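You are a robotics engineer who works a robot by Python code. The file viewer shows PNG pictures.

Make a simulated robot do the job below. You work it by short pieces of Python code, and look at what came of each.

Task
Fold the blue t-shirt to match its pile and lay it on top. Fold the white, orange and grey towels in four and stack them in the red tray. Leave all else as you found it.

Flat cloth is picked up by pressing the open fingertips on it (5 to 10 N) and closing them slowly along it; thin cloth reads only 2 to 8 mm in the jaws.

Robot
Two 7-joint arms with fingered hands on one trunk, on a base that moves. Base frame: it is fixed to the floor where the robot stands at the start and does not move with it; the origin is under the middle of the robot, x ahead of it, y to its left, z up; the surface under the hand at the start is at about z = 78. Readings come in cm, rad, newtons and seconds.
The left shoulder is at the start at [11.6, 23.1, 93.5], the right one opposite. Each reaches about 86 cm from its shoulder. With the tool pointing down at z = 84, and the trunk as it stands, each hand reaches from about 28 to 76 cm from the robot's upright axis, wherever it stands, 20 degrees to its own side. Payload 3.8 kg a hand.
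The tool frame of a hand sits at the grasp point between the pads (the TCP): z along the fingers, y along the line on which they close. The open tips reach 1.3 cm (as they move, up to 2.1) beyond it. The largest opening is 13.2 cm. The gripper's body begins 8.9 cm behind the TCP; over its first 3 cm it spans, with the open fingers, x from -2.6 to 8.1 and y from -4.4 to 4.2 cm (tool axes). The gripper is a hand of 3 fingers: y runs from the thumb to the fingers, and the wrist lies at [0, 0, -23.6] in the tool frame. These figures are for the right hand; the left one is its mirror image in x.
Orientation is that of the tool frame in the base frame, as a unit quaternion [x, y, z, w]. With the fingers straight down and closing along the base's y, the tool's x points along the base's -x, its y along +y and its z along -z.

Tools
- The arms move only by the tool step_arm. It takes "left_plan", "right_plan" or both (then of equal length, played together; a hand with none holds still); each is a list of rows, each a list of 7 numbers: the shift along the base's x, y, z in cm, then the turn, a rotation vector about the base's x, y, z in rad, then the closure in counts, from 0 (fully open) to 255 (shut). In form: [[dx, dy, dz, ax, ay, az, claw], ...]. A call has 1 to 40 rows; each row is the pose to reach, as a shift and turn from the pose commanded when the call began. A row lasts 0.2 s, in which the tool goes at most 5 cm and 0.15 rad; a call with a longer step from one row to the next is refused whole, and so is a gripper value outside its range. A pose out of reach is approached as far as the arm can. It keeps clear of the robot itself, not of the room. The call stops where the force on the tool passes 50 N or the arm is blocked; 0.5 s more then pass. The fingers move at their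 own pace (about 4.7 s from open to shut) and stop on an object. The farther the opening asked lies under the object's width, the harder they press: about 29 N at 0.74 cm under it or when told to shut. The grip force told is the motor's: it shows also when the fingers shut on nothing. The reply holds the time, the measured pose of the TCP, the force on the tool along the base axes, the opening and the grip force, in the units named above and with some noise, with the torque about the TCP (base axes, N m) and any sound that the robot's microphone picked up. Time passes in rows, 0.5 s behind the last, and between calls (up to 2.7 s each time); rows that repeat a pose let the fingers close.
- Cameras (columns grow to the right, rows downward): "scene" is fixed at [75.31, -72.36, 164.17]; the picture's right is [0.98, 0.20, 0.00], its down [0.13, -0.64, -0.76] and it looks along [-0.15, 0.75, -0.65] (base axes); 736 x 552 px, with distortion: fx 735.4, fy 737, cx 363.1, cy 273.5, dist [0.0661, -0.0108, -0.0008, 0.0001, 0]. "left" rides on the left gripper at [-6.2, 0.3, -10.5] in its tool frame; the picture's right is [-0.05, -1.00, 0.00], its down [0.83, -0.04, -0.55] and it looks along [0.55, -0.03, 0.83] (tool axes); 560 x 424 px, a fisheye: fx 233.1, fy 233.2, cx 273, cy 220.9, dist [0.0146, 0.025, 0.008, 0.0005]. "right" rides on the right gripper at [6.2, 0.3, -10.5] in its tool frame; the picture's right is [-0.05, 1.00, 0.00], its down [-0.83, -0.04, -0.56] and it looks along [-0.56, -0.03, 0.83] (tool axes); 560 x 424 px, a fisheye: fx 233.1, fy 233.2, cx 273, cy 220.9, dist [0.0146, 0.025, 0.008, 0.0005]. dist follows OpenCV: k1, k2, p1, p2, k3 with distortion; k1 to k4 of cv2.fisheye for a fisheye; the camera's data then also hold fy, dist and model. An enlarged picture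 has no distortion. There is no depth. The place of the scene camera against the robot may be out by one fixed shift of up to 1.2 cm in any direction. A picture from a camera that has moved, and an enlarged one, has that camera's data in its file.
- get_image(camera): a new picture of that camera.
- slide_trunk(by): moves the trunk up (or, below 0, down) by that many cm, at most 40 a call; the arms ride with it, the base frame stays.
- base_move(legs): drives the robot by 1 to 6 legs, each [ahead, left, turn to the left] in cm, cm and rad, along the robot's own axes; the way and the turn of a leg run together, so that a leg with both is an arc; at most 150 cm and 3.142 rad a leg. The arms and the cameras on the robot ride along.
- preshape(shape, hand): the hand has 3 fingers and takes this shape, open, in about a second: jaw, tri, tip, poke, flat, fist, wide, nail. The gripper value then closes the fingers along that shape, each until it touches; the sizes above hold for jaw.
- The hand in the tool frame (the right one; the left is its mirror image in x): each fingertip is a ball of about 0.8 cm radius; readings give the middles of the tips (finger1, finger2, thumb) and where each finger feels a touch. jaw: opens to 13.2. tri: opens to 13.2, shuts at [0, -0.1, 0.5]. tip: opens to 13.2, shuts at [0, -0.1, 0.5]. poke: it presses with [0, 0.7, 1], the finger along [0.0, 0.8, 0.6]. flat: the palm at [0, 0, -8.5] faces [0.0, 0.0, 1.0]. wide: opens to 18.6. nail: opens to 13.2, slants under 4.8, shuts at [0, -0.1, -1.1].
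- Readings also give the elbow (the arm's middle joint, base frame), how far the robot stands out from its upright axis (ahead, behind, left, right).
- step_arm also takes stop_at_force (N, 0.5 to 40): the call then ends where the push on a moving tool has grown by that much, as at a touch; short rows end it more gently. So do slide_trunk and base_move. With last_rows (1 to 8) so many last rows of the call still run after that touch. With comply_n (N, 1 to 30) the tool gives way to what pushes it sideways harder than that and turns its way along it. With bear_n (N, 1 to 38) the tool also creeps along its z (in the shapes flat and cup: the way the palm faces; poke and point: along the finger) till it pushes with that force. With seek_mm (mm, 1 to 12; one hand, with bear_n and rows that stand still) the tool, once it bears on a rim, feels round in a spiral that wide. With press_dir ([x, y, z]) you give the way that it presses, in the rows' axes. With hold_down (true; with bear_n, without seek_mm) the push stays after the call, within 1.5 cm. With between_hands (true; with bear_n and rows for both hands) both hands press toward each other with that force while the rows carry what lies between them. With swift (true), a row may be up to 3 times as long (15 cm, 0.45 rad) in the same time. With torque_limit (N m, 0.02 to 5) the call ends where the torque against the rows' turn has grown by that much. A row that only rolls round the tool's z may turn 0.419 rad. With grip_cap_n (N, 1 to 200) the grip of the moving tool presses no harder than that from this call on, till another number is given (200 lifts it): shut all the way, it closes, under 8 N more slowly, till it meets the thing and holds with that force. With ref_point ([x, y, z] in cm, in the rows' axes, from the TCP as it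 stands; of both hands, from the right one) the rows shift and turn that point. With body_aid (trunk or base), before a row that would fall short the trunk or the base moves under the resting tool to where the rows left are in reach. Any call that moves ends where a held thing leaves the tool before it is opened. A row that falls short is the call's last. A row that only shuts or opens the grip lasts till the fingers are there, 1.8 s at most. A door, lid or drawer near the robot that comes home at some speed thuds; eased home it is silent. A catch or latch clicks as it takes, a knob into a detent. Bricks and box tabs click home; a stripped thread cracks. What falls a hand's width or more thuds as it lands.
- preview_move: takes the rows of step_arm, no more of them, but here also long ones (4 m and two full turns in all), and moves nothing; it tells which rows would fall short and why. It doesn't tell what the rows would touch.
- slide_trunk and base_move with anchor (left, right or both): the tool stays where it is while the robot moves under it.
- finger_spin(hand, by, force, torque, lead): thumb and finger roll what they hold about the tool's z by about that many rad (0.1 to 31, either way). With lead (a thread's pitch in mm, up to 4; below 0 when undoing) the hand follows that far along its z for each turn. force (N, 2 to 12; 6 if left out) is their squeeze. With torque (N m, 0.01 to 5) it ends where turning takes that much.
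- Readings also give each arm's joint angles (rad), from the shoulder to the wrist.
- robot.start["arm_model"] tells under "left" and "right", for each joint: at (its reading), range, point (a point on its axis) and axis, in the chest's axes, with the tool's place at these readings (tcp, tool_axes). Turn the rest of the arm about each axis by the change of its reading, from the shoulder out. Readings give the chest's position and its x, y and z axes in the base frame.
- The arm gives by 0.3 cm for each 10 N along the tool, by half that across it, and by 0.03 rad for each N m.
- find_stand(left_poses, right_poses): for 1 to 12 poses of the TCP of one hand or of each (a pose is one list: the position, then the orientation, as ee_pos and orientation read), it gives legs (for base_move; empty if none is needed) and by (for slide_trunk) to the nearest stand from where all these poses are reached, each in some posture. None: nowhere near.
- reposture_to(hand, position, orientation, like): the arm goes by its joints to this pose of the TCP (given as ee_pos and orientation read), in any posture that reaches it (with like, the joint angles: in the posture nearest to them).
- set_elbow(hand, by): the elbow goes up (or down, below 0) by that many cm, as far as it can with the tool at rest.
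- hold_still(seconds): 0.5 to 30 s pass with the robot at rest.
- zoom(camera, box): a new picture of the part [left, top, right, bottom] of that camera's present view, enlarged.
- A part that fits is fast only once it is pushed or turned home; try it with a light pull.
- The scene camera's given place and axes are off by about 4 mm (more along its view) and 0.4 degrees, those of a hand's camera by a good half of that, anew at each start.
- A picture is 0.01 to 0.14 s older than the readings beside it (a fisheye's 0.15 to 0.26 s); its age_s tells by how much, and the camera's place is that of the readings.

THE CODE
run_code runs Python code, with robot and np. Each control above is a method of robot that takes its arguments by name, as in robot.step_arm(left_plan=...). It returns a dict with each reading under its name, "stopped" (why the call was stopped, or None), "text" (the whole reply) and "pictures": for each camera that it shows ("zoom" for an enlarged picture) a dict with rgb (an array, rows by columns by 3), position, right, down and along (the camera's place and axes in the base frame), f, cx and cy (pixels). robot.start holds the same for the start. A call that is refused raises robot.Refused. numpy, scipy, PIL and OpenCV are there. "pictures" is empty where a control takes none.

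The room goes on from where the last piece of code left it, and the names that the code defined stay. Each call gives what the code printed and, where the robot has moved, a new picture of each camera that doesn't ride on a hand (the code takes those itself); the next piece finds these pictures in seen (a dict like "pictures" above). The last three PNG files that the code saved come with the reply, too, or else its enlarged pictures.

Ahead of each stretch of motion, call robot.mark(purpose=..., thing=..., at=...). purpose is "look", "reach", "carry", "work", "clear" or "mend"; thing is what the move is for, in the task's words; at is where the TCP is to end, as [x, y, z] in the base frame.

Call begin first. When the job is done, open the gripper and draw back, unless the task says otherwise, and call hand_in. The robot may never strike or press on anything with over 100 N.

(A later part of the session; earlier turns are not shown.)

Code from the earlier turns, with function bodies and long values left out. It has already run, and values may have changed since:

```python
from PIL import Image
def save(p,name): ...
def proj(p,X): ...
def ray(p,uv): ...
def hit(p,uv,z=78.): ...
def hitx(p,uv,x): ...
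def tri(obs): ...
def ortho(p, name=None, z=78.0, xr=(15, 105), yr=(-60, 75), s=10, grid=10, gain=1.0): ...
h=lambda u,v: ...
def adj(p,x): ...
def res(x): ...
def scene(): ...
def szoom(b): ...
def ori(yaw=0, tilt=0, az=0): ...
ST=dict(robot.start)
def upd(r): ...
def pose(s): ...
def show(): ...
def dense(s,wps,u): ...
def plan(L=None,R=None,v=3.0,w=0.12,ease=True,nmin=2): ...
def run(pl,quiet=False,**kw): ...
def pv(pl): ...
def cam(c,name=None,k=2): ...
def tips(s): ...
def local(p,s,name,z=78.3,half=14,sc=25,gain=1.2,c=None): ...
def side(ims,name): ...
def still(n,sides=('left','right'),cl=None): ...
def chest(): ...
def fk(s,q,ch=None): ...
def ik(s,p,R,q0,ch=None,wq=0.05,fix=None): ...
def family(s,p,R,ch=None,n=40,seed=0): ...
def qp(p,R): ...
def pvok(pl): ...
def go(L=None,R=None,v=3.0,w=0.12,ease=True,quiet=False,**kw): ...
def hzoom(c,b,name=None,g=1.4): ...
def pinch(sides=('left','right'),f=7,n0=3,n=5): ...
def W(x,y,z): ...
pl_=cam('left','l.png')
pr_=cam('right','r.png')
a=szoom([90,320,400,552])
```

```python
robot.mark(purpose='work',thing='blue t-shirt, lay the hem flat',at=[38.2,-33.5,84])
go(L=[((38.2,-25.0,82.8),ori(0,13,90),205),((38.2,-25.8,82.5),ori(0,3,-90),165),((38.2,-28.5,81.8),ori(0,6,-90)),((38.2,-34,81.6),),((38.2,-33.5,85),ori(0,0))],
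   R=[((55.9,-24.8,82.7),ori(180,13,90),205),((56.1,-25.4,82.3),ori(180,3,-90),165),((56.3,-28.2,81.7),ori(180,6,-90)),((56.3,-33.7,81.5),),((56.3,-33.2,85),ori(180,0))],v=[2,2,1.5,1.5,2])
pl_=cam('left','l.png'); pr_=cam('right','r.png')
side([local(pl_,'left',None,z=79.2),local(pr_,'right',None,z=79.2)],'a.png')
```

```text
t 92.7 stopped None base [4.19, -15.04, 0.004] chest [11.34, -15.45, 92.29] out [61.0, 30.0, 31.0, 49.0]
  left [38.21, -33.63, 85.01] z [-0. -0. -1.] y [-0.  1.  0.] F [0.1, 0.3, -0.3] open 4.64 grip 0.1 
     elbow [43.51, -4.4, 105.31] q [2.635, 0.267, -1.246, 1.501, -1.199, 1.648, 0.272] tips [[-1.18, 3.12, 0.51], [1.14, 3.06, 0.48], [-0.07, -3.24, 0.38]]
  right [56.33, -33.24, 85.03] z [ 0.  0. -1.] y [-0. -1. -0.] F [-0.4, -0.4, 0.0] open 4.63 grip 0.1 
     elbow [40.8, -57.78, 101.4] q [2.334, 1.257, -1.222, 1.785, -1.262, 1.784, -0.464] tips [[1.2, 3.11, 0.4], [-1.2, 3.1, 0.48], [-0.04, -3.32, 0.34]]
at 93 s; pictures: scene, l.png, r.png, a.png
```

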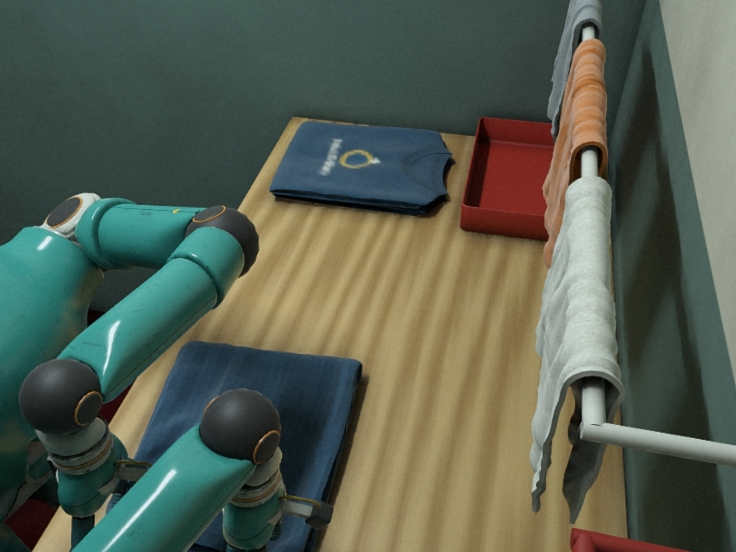

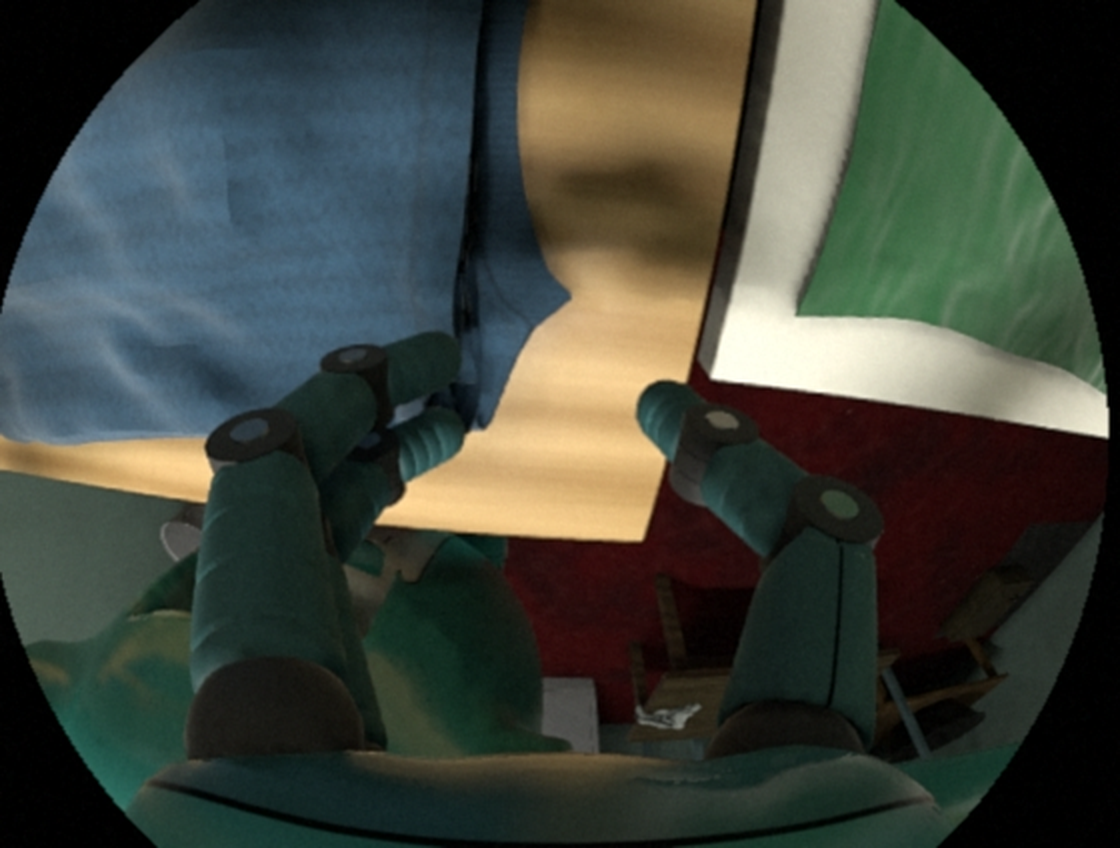

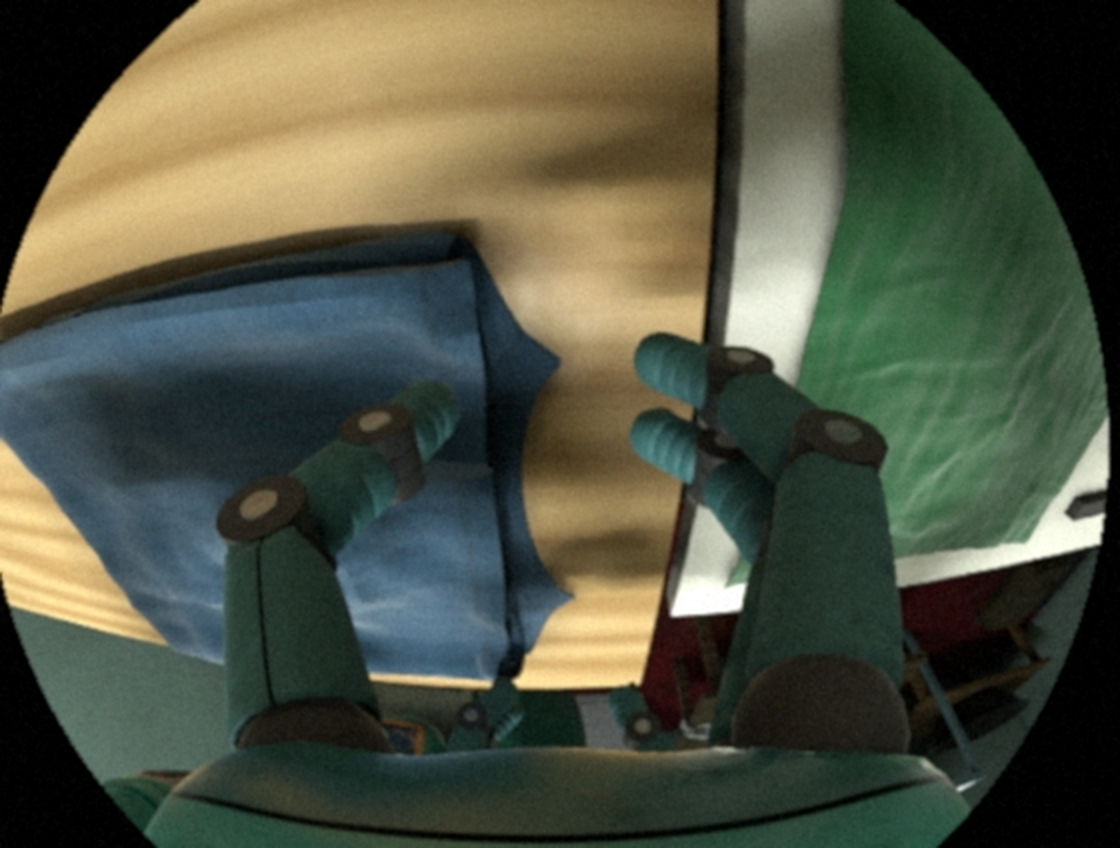

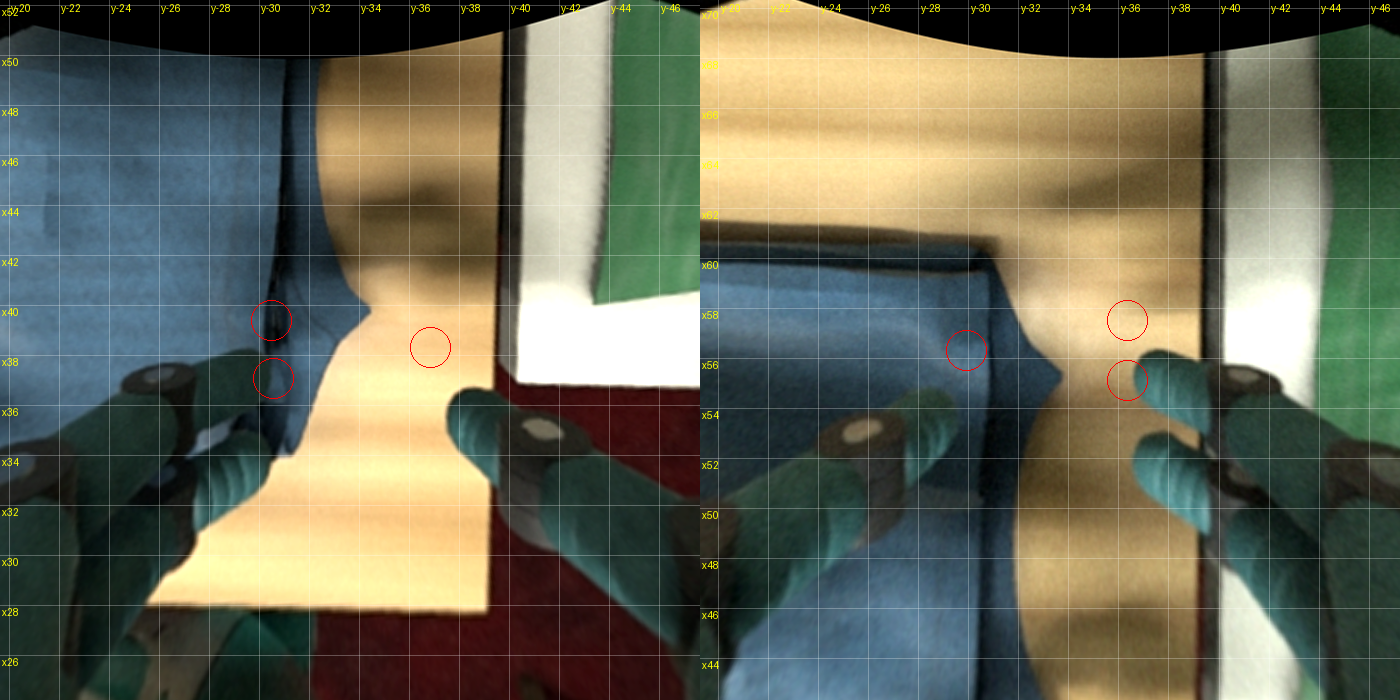

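```python
robot.mark(purpose='reach',thing='folded blue t-shirt, both shoulders',at=[37.2,-29,80])
go(L=[((37.4,-30,83.3),ori(0,2,90)),((37.2,-29.0,80.5),ori(0,3,90))],R=[((57.1,-29.5,83.3),ori(180,2,90)),((57.2,-28.5,80.5),ori(180,3,90))],v=1.6,stop_at_force=6)
robot.mark(purpose='work',thing='folded blue t-shirt, pinch all layers',at=[37.2,-29,79.7])
pinch(f=8,n0=4)
pl_=cam('left','l.png'); pr_=cam('right','r.png')
```

```text
t 96.1 stopped None base [4.19, -15.04, 0.004] chest [11.33, -15.43, 92.26] out [62.0, 30.0, 30.0, 47.0]
  left [37.18, -29.0, 80.44] z [-0.    0.05 -1.  ] y [0.   1.   0.05] F [-0.1, 0.1, 0.0] open 4.64 grip 0.0 
     elbow [45.1, -1.4, 103.9] q [2.573, 0.356, -1.312, 1.728, -1.216, 1.592, 0.363] tips [[-1.18, 3.12, 0.51], [1.14, 3.06, 0.48], [-0.07, -3.24, 0.38]]
  right [57.16, -28.45, 80.46] z [-0.    0.05 -1.  ] y [-0.   -1.   -0.05] F [-0.4, -0.5, 0.3] open 4.63 grip 0.1 
     elbow [42.98, -55.5, 99.61] q [2.278, 1.155, -1.262, 1.784, -1.314, 1.655, -0.401] tips [[1.2, 3.11, 0.4], [-1.2, 3.1, 0.48], [-0.04, -3.32, 0.34]]
t 100.3 stopped None base [4.19, -15.04, 0.004] chest [11.28, -15.4, 92.28] out [62.0, 30.0, 30.0, 47.0]
  left [37.09, -28.86, 79.88] z [-0.    0.06 -1.  ] y [-0.    1.    0.06] F [0.4, 2.4, 7.9] open 0.23 grip 28.9 
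     elbow [45.21, -1.4, 103.59] q [2.564, 0.354, -1.321, 1.733, -1.227, 1.587, 0.367] tips [[-1.15, 1.44, 0.41], [1.17, 1.48, 0.52], [0.0, -0.49, 0.44]]
  right [57.17, -28.25, 79.54] z [ 0.    0.06 -1.  ] y [ 0.   -1.   -0.06] F [-1.2, 1.7, 7.9] open 1.26 grip 29.2 
     elbow [43.0, -55.7, 99.09] q [2.257, 1.157, -1.262, 1.796, -1.328, 1.628, -0.401] tips [[1.17, -0.34, 0.24], [-1.17, -0.2, 0.31], [-0.03, -2.25, 0.25]]
at 100 s; pictures: scene, l.png, r.png
```

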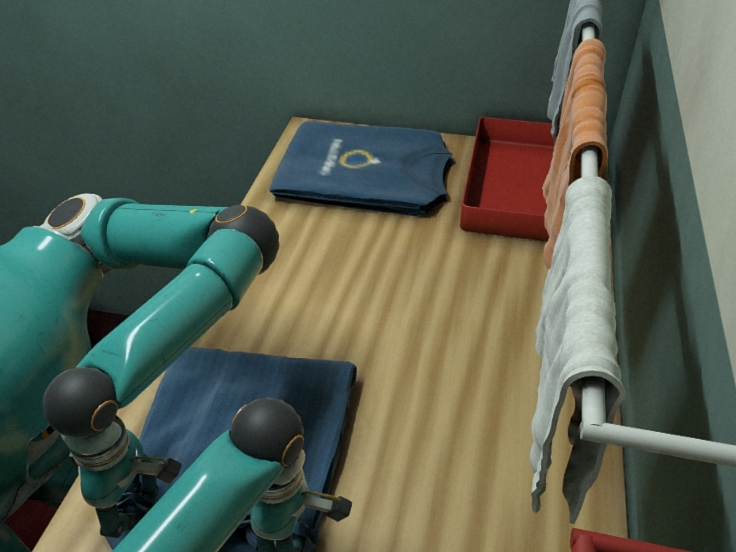

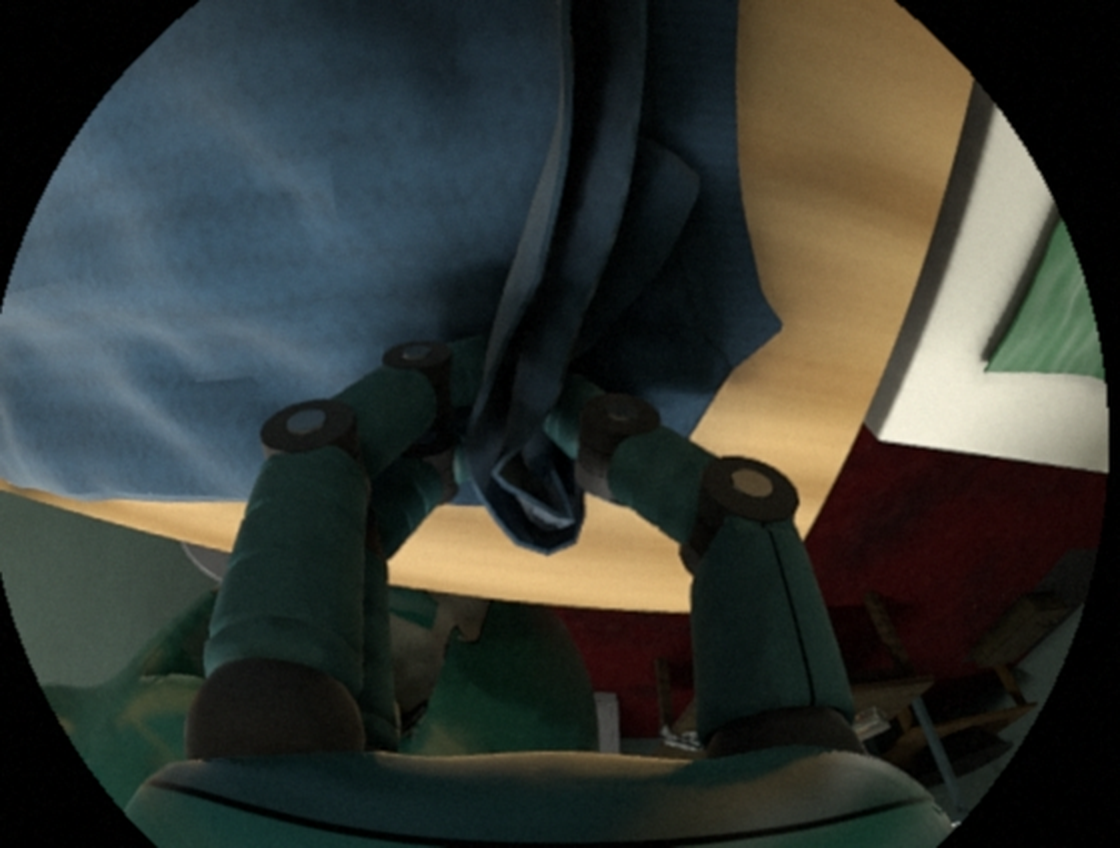

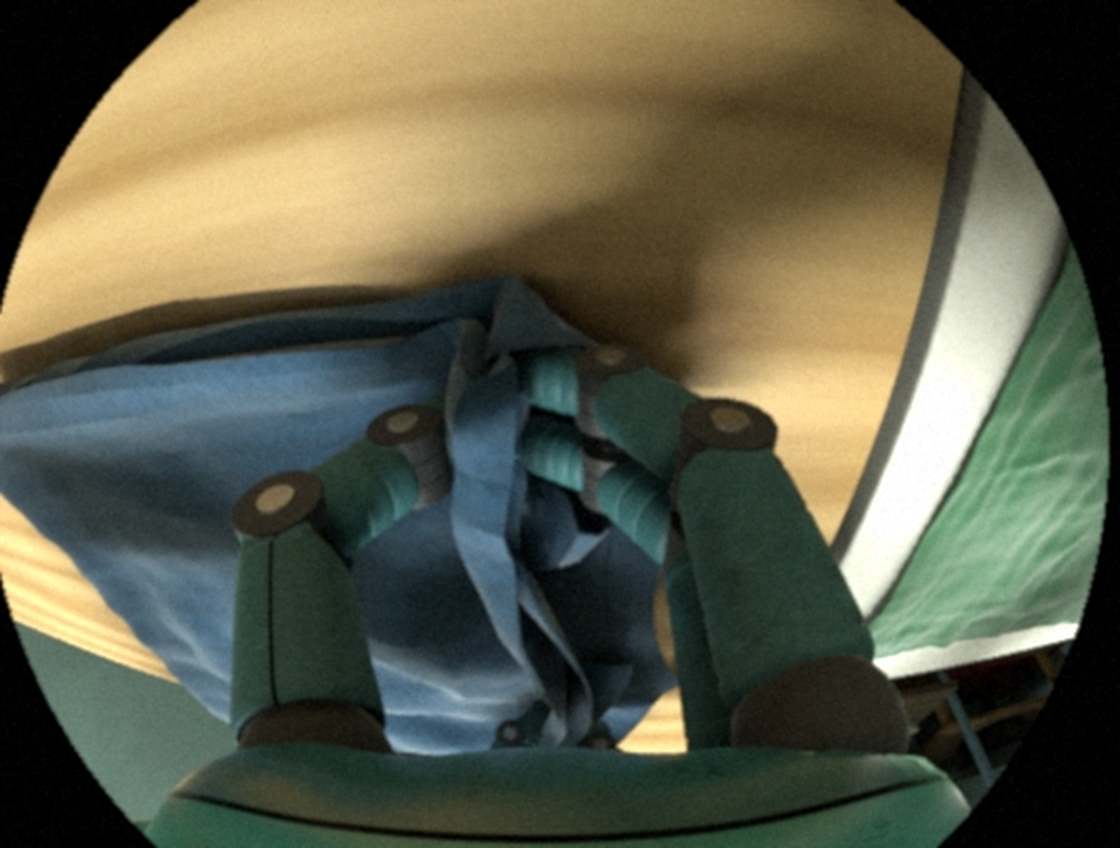

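```python
z1=hzoom('left',[190,90,410,300]); z2=hzoom('right',[170,110,390,330])
side([Image.fromarray(np.clip(z1['rgb']*2.2,0,255).astype(np.uint8)).resize((730,730),Image.LANCZOS),Image.fromarray(np.clip(z2['rgb']*1.6,0,255).astype(np.uint8)).resize((730,730),Image.LANCZOS)],'a.png')
b=szoom([70,460,200,552]); Image.fromarray(np.clip(b['rgb']*1.9,0,255).astype(np.uint8)).save('b.png')
local(pl_,'left','c.png',z=78.5,gain=1.8)
print(tips('left'),tips('right'))
```

```text
[[ 38.24 -27.4   79.55]
 [ 35.92 -27.36  79.44]
 [ 37.09 -29.32  79.41]] [[ 58.34 -27.9   79.32]
 [ 56.   -28.03  79.24]
 [ 57.14 -25.99  79.42]]
at 100 s; pictures: a.png, b.png, c.png
```

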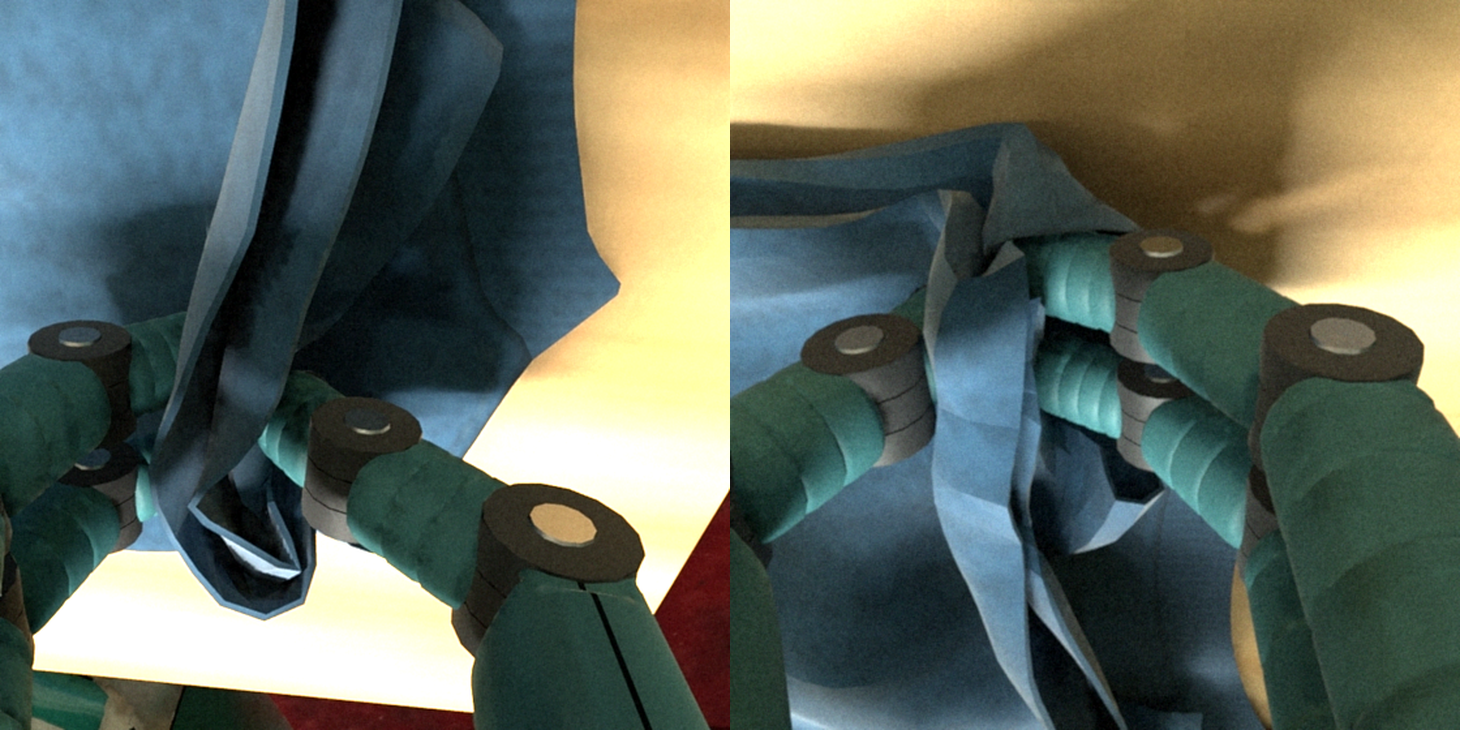

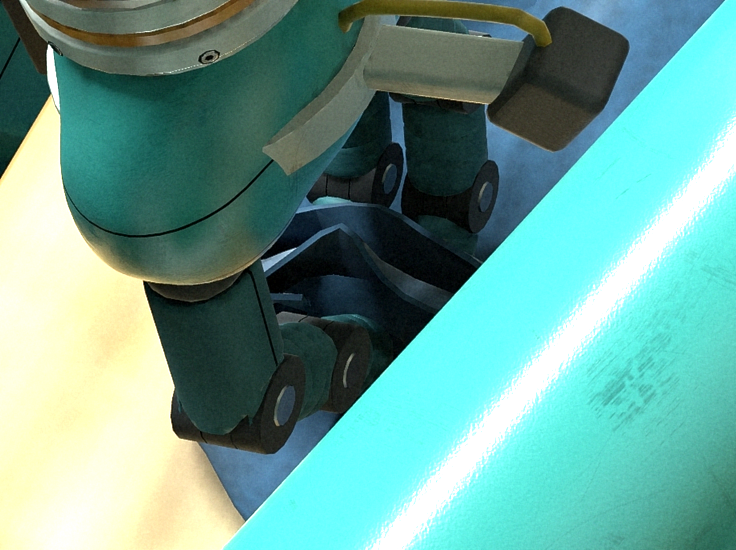

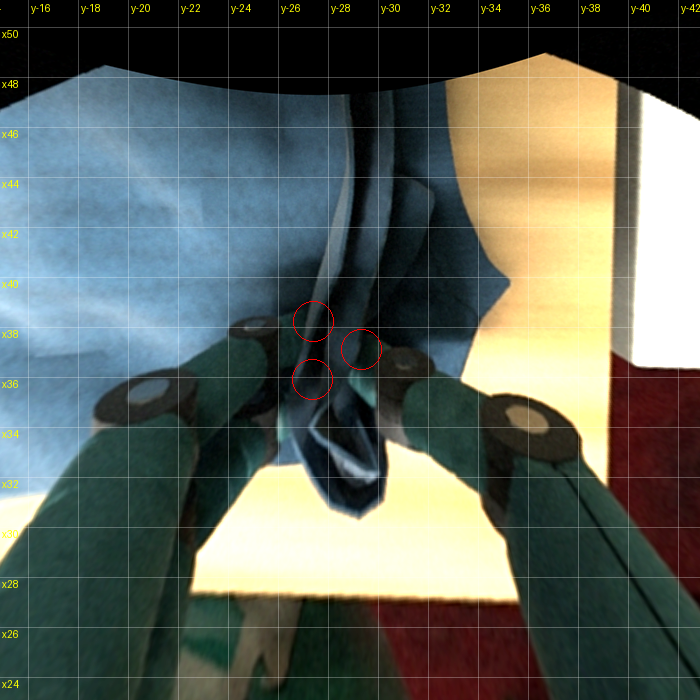

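```python
robot.mark(purpose='mend',thing='folded blue t-shirt, near shoulder missed by the pinch',at=[37.1,-29.7,79.9])
go(L=[((37.1,-29.0,80.7),ori(0,4,90),215),((37.1,-29.7,80.8),ori(0,9,90),160),((37.1,-29.7,80.3),ori(0,9,90),160)],v=1.0)
pl_=cam('left','l.png'); local(pl_,'left','c.png',z=78.5,gain=1.8)
```

```text
t 102.8 stopped None base [4.19, -15.04, 0.004] chest [11.3, -15.43, 92.28] out [62.0, 30.0, 31.0, 47.0]
  left [37.12, -29.7, 80.0] z [-0.    0.16 -0.99] y [0.01 0.99 0.16] F [0.0, 0.0, 0.4] open 4.89 grip 0.0 
     elbow [44.09, -4.3, 103.69] q [2.595, 0.264, -1.344, 1.602, -1.185, 1.672, 0.319] tips [[-1.24, 3.15, 0.55], [1.19, 3.19, 0.58], [0.03, -3.38, 0.48]]
  right [57.17, -28.22, 79.51] z [ 0.    0.06 -1.  ] y [ 0.   -1.   -0.06] F [-1.6, 0.8, 9.5] open 1.25 grip 28.7 
     elbow [43.0, -55.7, 99.09] q [2.255, 1.157, -1.262, 1.796, -1.328, 1.628, -0.401] tips [[1.17, -0.34, 0.24], [-1.17, -0.2, 0.31], [-0.03, -2.25, 0.25]]
at 103 s; pictures: scene, l.png, c.png
```

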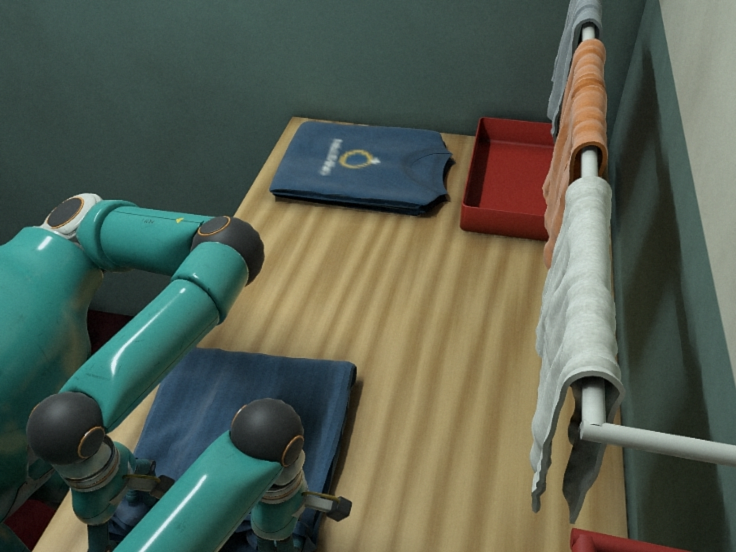

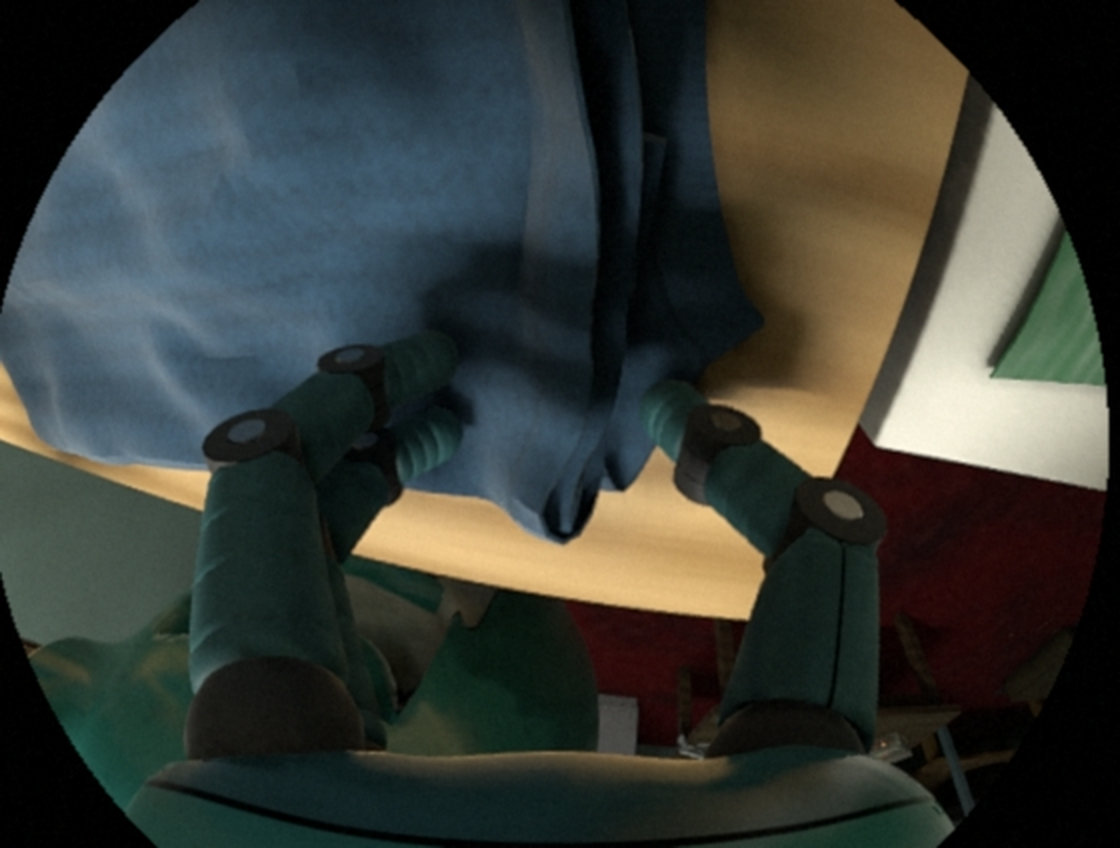

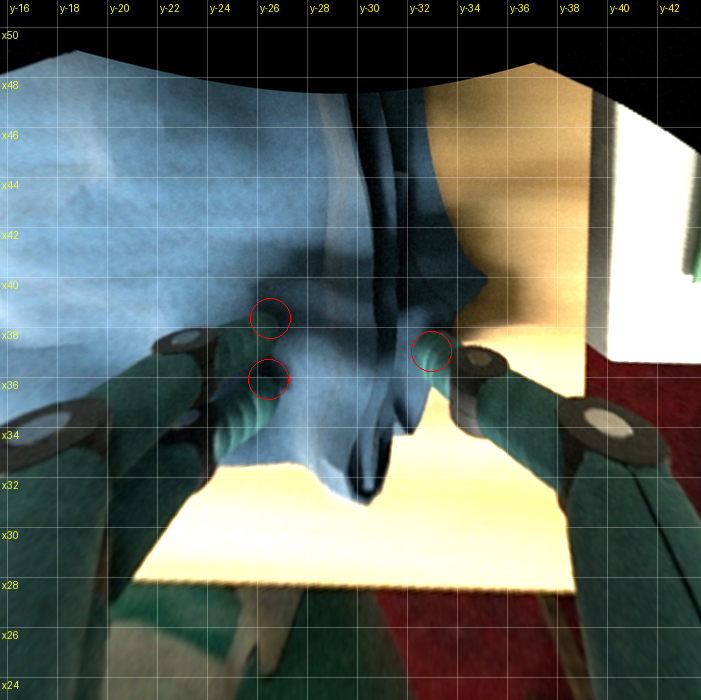

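```python
pinch(sides=('left',),f=9,n0=3)
pl_=cam('left','l.png'); z1=hzoom('left',[190,90,410,300],'a.png',2.2); print(tips('left'))
```

```text
t 107.6 stopped None base [4.19, -15.04, 0.004] chest [11.28, -15.41, 92.28] out [62.0, 30.0, 31.0, 47.0]
  left [37.19, -29.56, 79.67] z [-0.    0.16 -0.99] y [0.01 0.99 0.16] F [0.9, 1.6, 9.7] open 1.09 grip 28.9 
     elbow [44.2, -4.3, 103.58] q [2.592, 0.262, -1.349, 1.606, -1.19, 1.672, 0.323] tips [[-1.17, 2.02, 0.44], [1.28, 2.04, 0.42], [0.02, -0.11, 0.27]]
  right [57.17, -28.22, 79.51] z [ 0.    0.06 -1.  ] y [ 0.   -1.   -0.06] F [-1.2, 0.8, 9.3] open 1.25 grip 29.1 
     elbow [43.0, -55.7, 99.09] q [2.255, 1.157, -1.262, 1.796, -1.33, 1.628, -0.401] tips [[1.17, -0.34, 0.24], [-1.17, -0.2, 0.31], [-0.03, -2.25, 0.25]]
[[ 38.37 -27.5   79.56]
 [ 35.92 -27.47  79.59]
 [ 37.17 -29.62  79.39]]
at 108 s; pictures: scene, l.png, a.png
```

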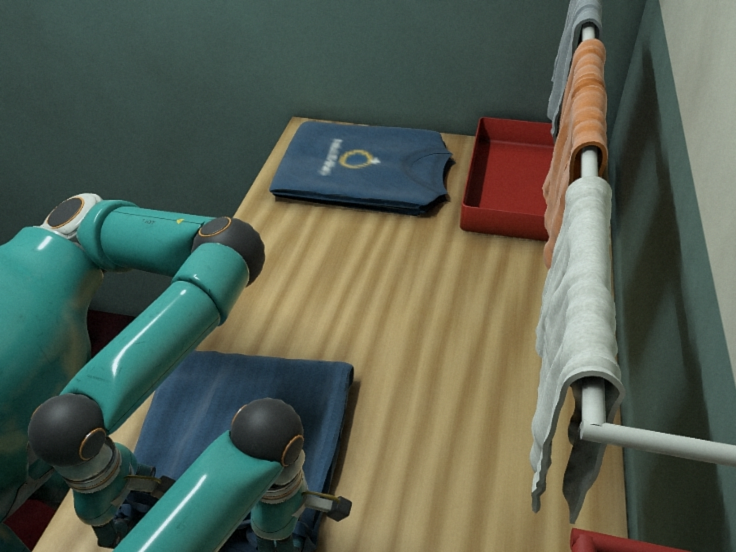

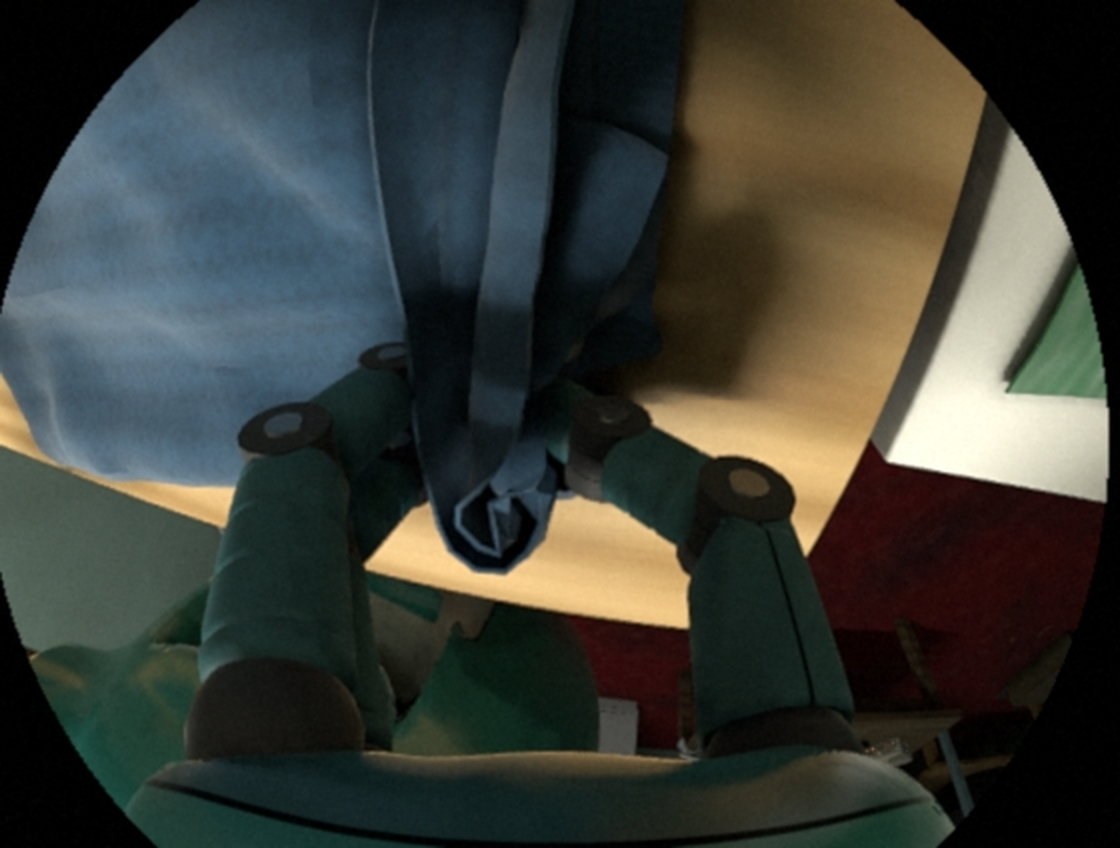

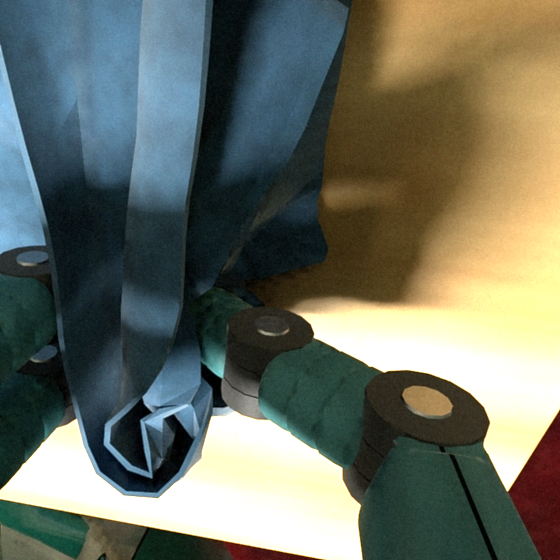

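```python
robot.mark(purpose='carry',thing='folded blue t-shirt, to its pile',at=[59,67,85])
go(L=[((37.2,-28.6,83),ori(0,6,90)),((37.0,-21.5,92),ori(0,0))],R=[((57.2,-27.0,83),ori(180,3,90)),((57.2,-19.2,92),ori(180,0))],v=[1.5,2.5])
pl_=cam('left','l.png'); pr_=cam('right','r.png')
```

```text
t 110.8 stopped None base [4.19, -15.05, 0.004] chest [11.35, -15.45, 92.31] out [62.0, 30.0, 30.0, 37.0]
  left [36.93, -21.57, 91.59] z [ 0.   -0.01 -1.  ] y [-0.01  1.   -0.01] F [0.6, 0.3, -0.9] open 1.0 grip 29.3 
     elbow [44.4, 6.7, 108.59] q [2.655, 0.623, -1.112, 1.854, -1.03, 1.737, 0.353] tips [[-1.17, 2.02, 0.44], [1.26, 1.91, 0.44], [0.02, -0.11, 0.27]]
  right [57.21, -19.35, 91.56] z [-0.01 -0.01 -1.  ] y [ 0.   -1.    0.01] F [-1.0, -0.3, -0.2] open 1.03 grip 29.0 
     elbow [44.9, -44.89, 106.49] q [2.571, 0.848, -1.304, 1.435, -1.189, 1.84, -0.353] tips [[1.17, -0.28, 0.25], [-1.17, -0.2, 0.31], [0.0, -2.18, 0.2]]
at 111 s; pictures: scene, l.png, r.png
```

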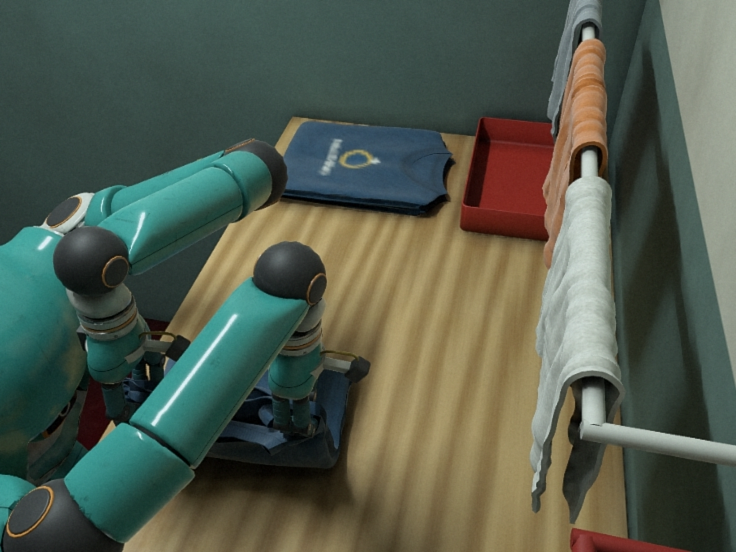

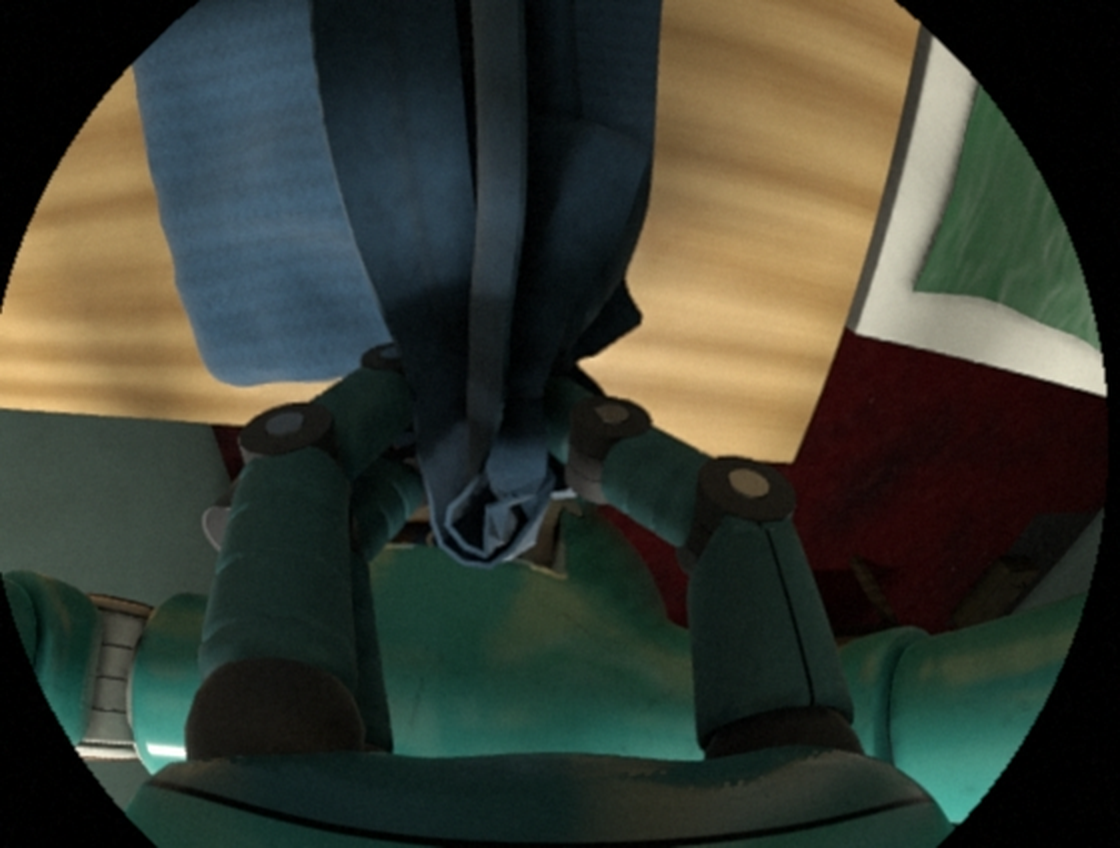

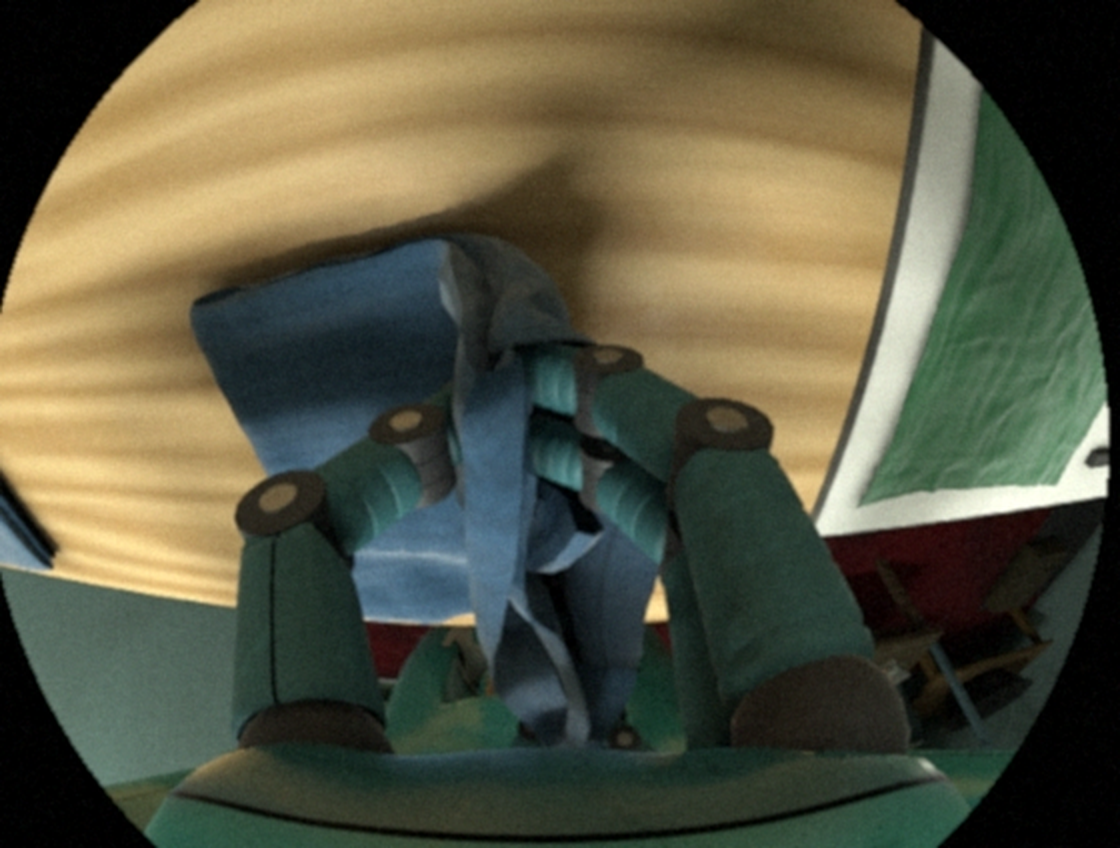

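```python
CH0=(ST['chest position'],ST['chest axes'],ST['robot x, y, heading'],ST['trunk travel left (down, up)'])
r=upd(robot.slide_trunk(by=22)); show(); print(ST['chest axes'],ST['trunk travel left (down, up)']); print(r['text'][-400:])
pl_=cam('left','l.png'); pr_=cam('right','r.png')
```

```text
t 116.2 stopped None base [4.2, -15.04, 0.004] chest [6.04, -15.49, 114.05] out [62.0, 28.0, 31.0, 34.0]
  left [37.08, -21.61, 113.45] z [-0.   -0.01 -1.  ] y [-0.    1.   -0.01] F [0.3, 0.0, -1.0] open 1.0 grip 29.2 
     elbow [40.21, 6.91, 128.29] q [2.215, 0.541, -1.014, 1.719, -1.145, 1.824, 0.209] tips [[-1.17, 2.02, 0.44], [1.26, 1.91, 0.44], [0.02, -0.11, 0.27]]
  right [57.28, -19.36, 113.31] z [-0.01 -0.01 -1.  ] y [ 0.   -1.    0.01] F [-0.8, -0.4, -0.4] open 1.03 grip 28.6 
     elbow [40.8, -41.79, 126.7] q [2.147, 0.658, -1.15, 1.161, -1.349, 1.911, -0.529] tips [[1.17, -0.28, 0.25], [-1.17, -0.2, 0.31], [0.0, -2.18, 0.2]]
[[0.9511, 0.0017, -0.3089], [-0.0018, 1.0, 0.0001], [0.3089, 0.0005, 0.9511]] [-43.6, 4.5]
], [-1.17, -0.2, 0.31], [0.0, -2.18, 0.2]]
right_joint angles: [2.147, 0.658, -1.15, 1.161, -1.349, 1.911, -0.529]
right_elbow: [40.8, -41.79, 126.7]
trunk travel left (down, up): [-43.6, 4.5]
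robot x, y, heading: [4.2, -15.04, 0.004]
stands out: [62.0, 28.0, 31.0, 34.0]
chest position: [6.04, -15.49, 114.05]
chest axes: [[0.9511, 0.0017, -0.3089], [-0.0018, 1.0, 0.0001], [0.3089, 0.0005, 0.9511]]
at 117 s; pictures: scene, l.png, r.png
```

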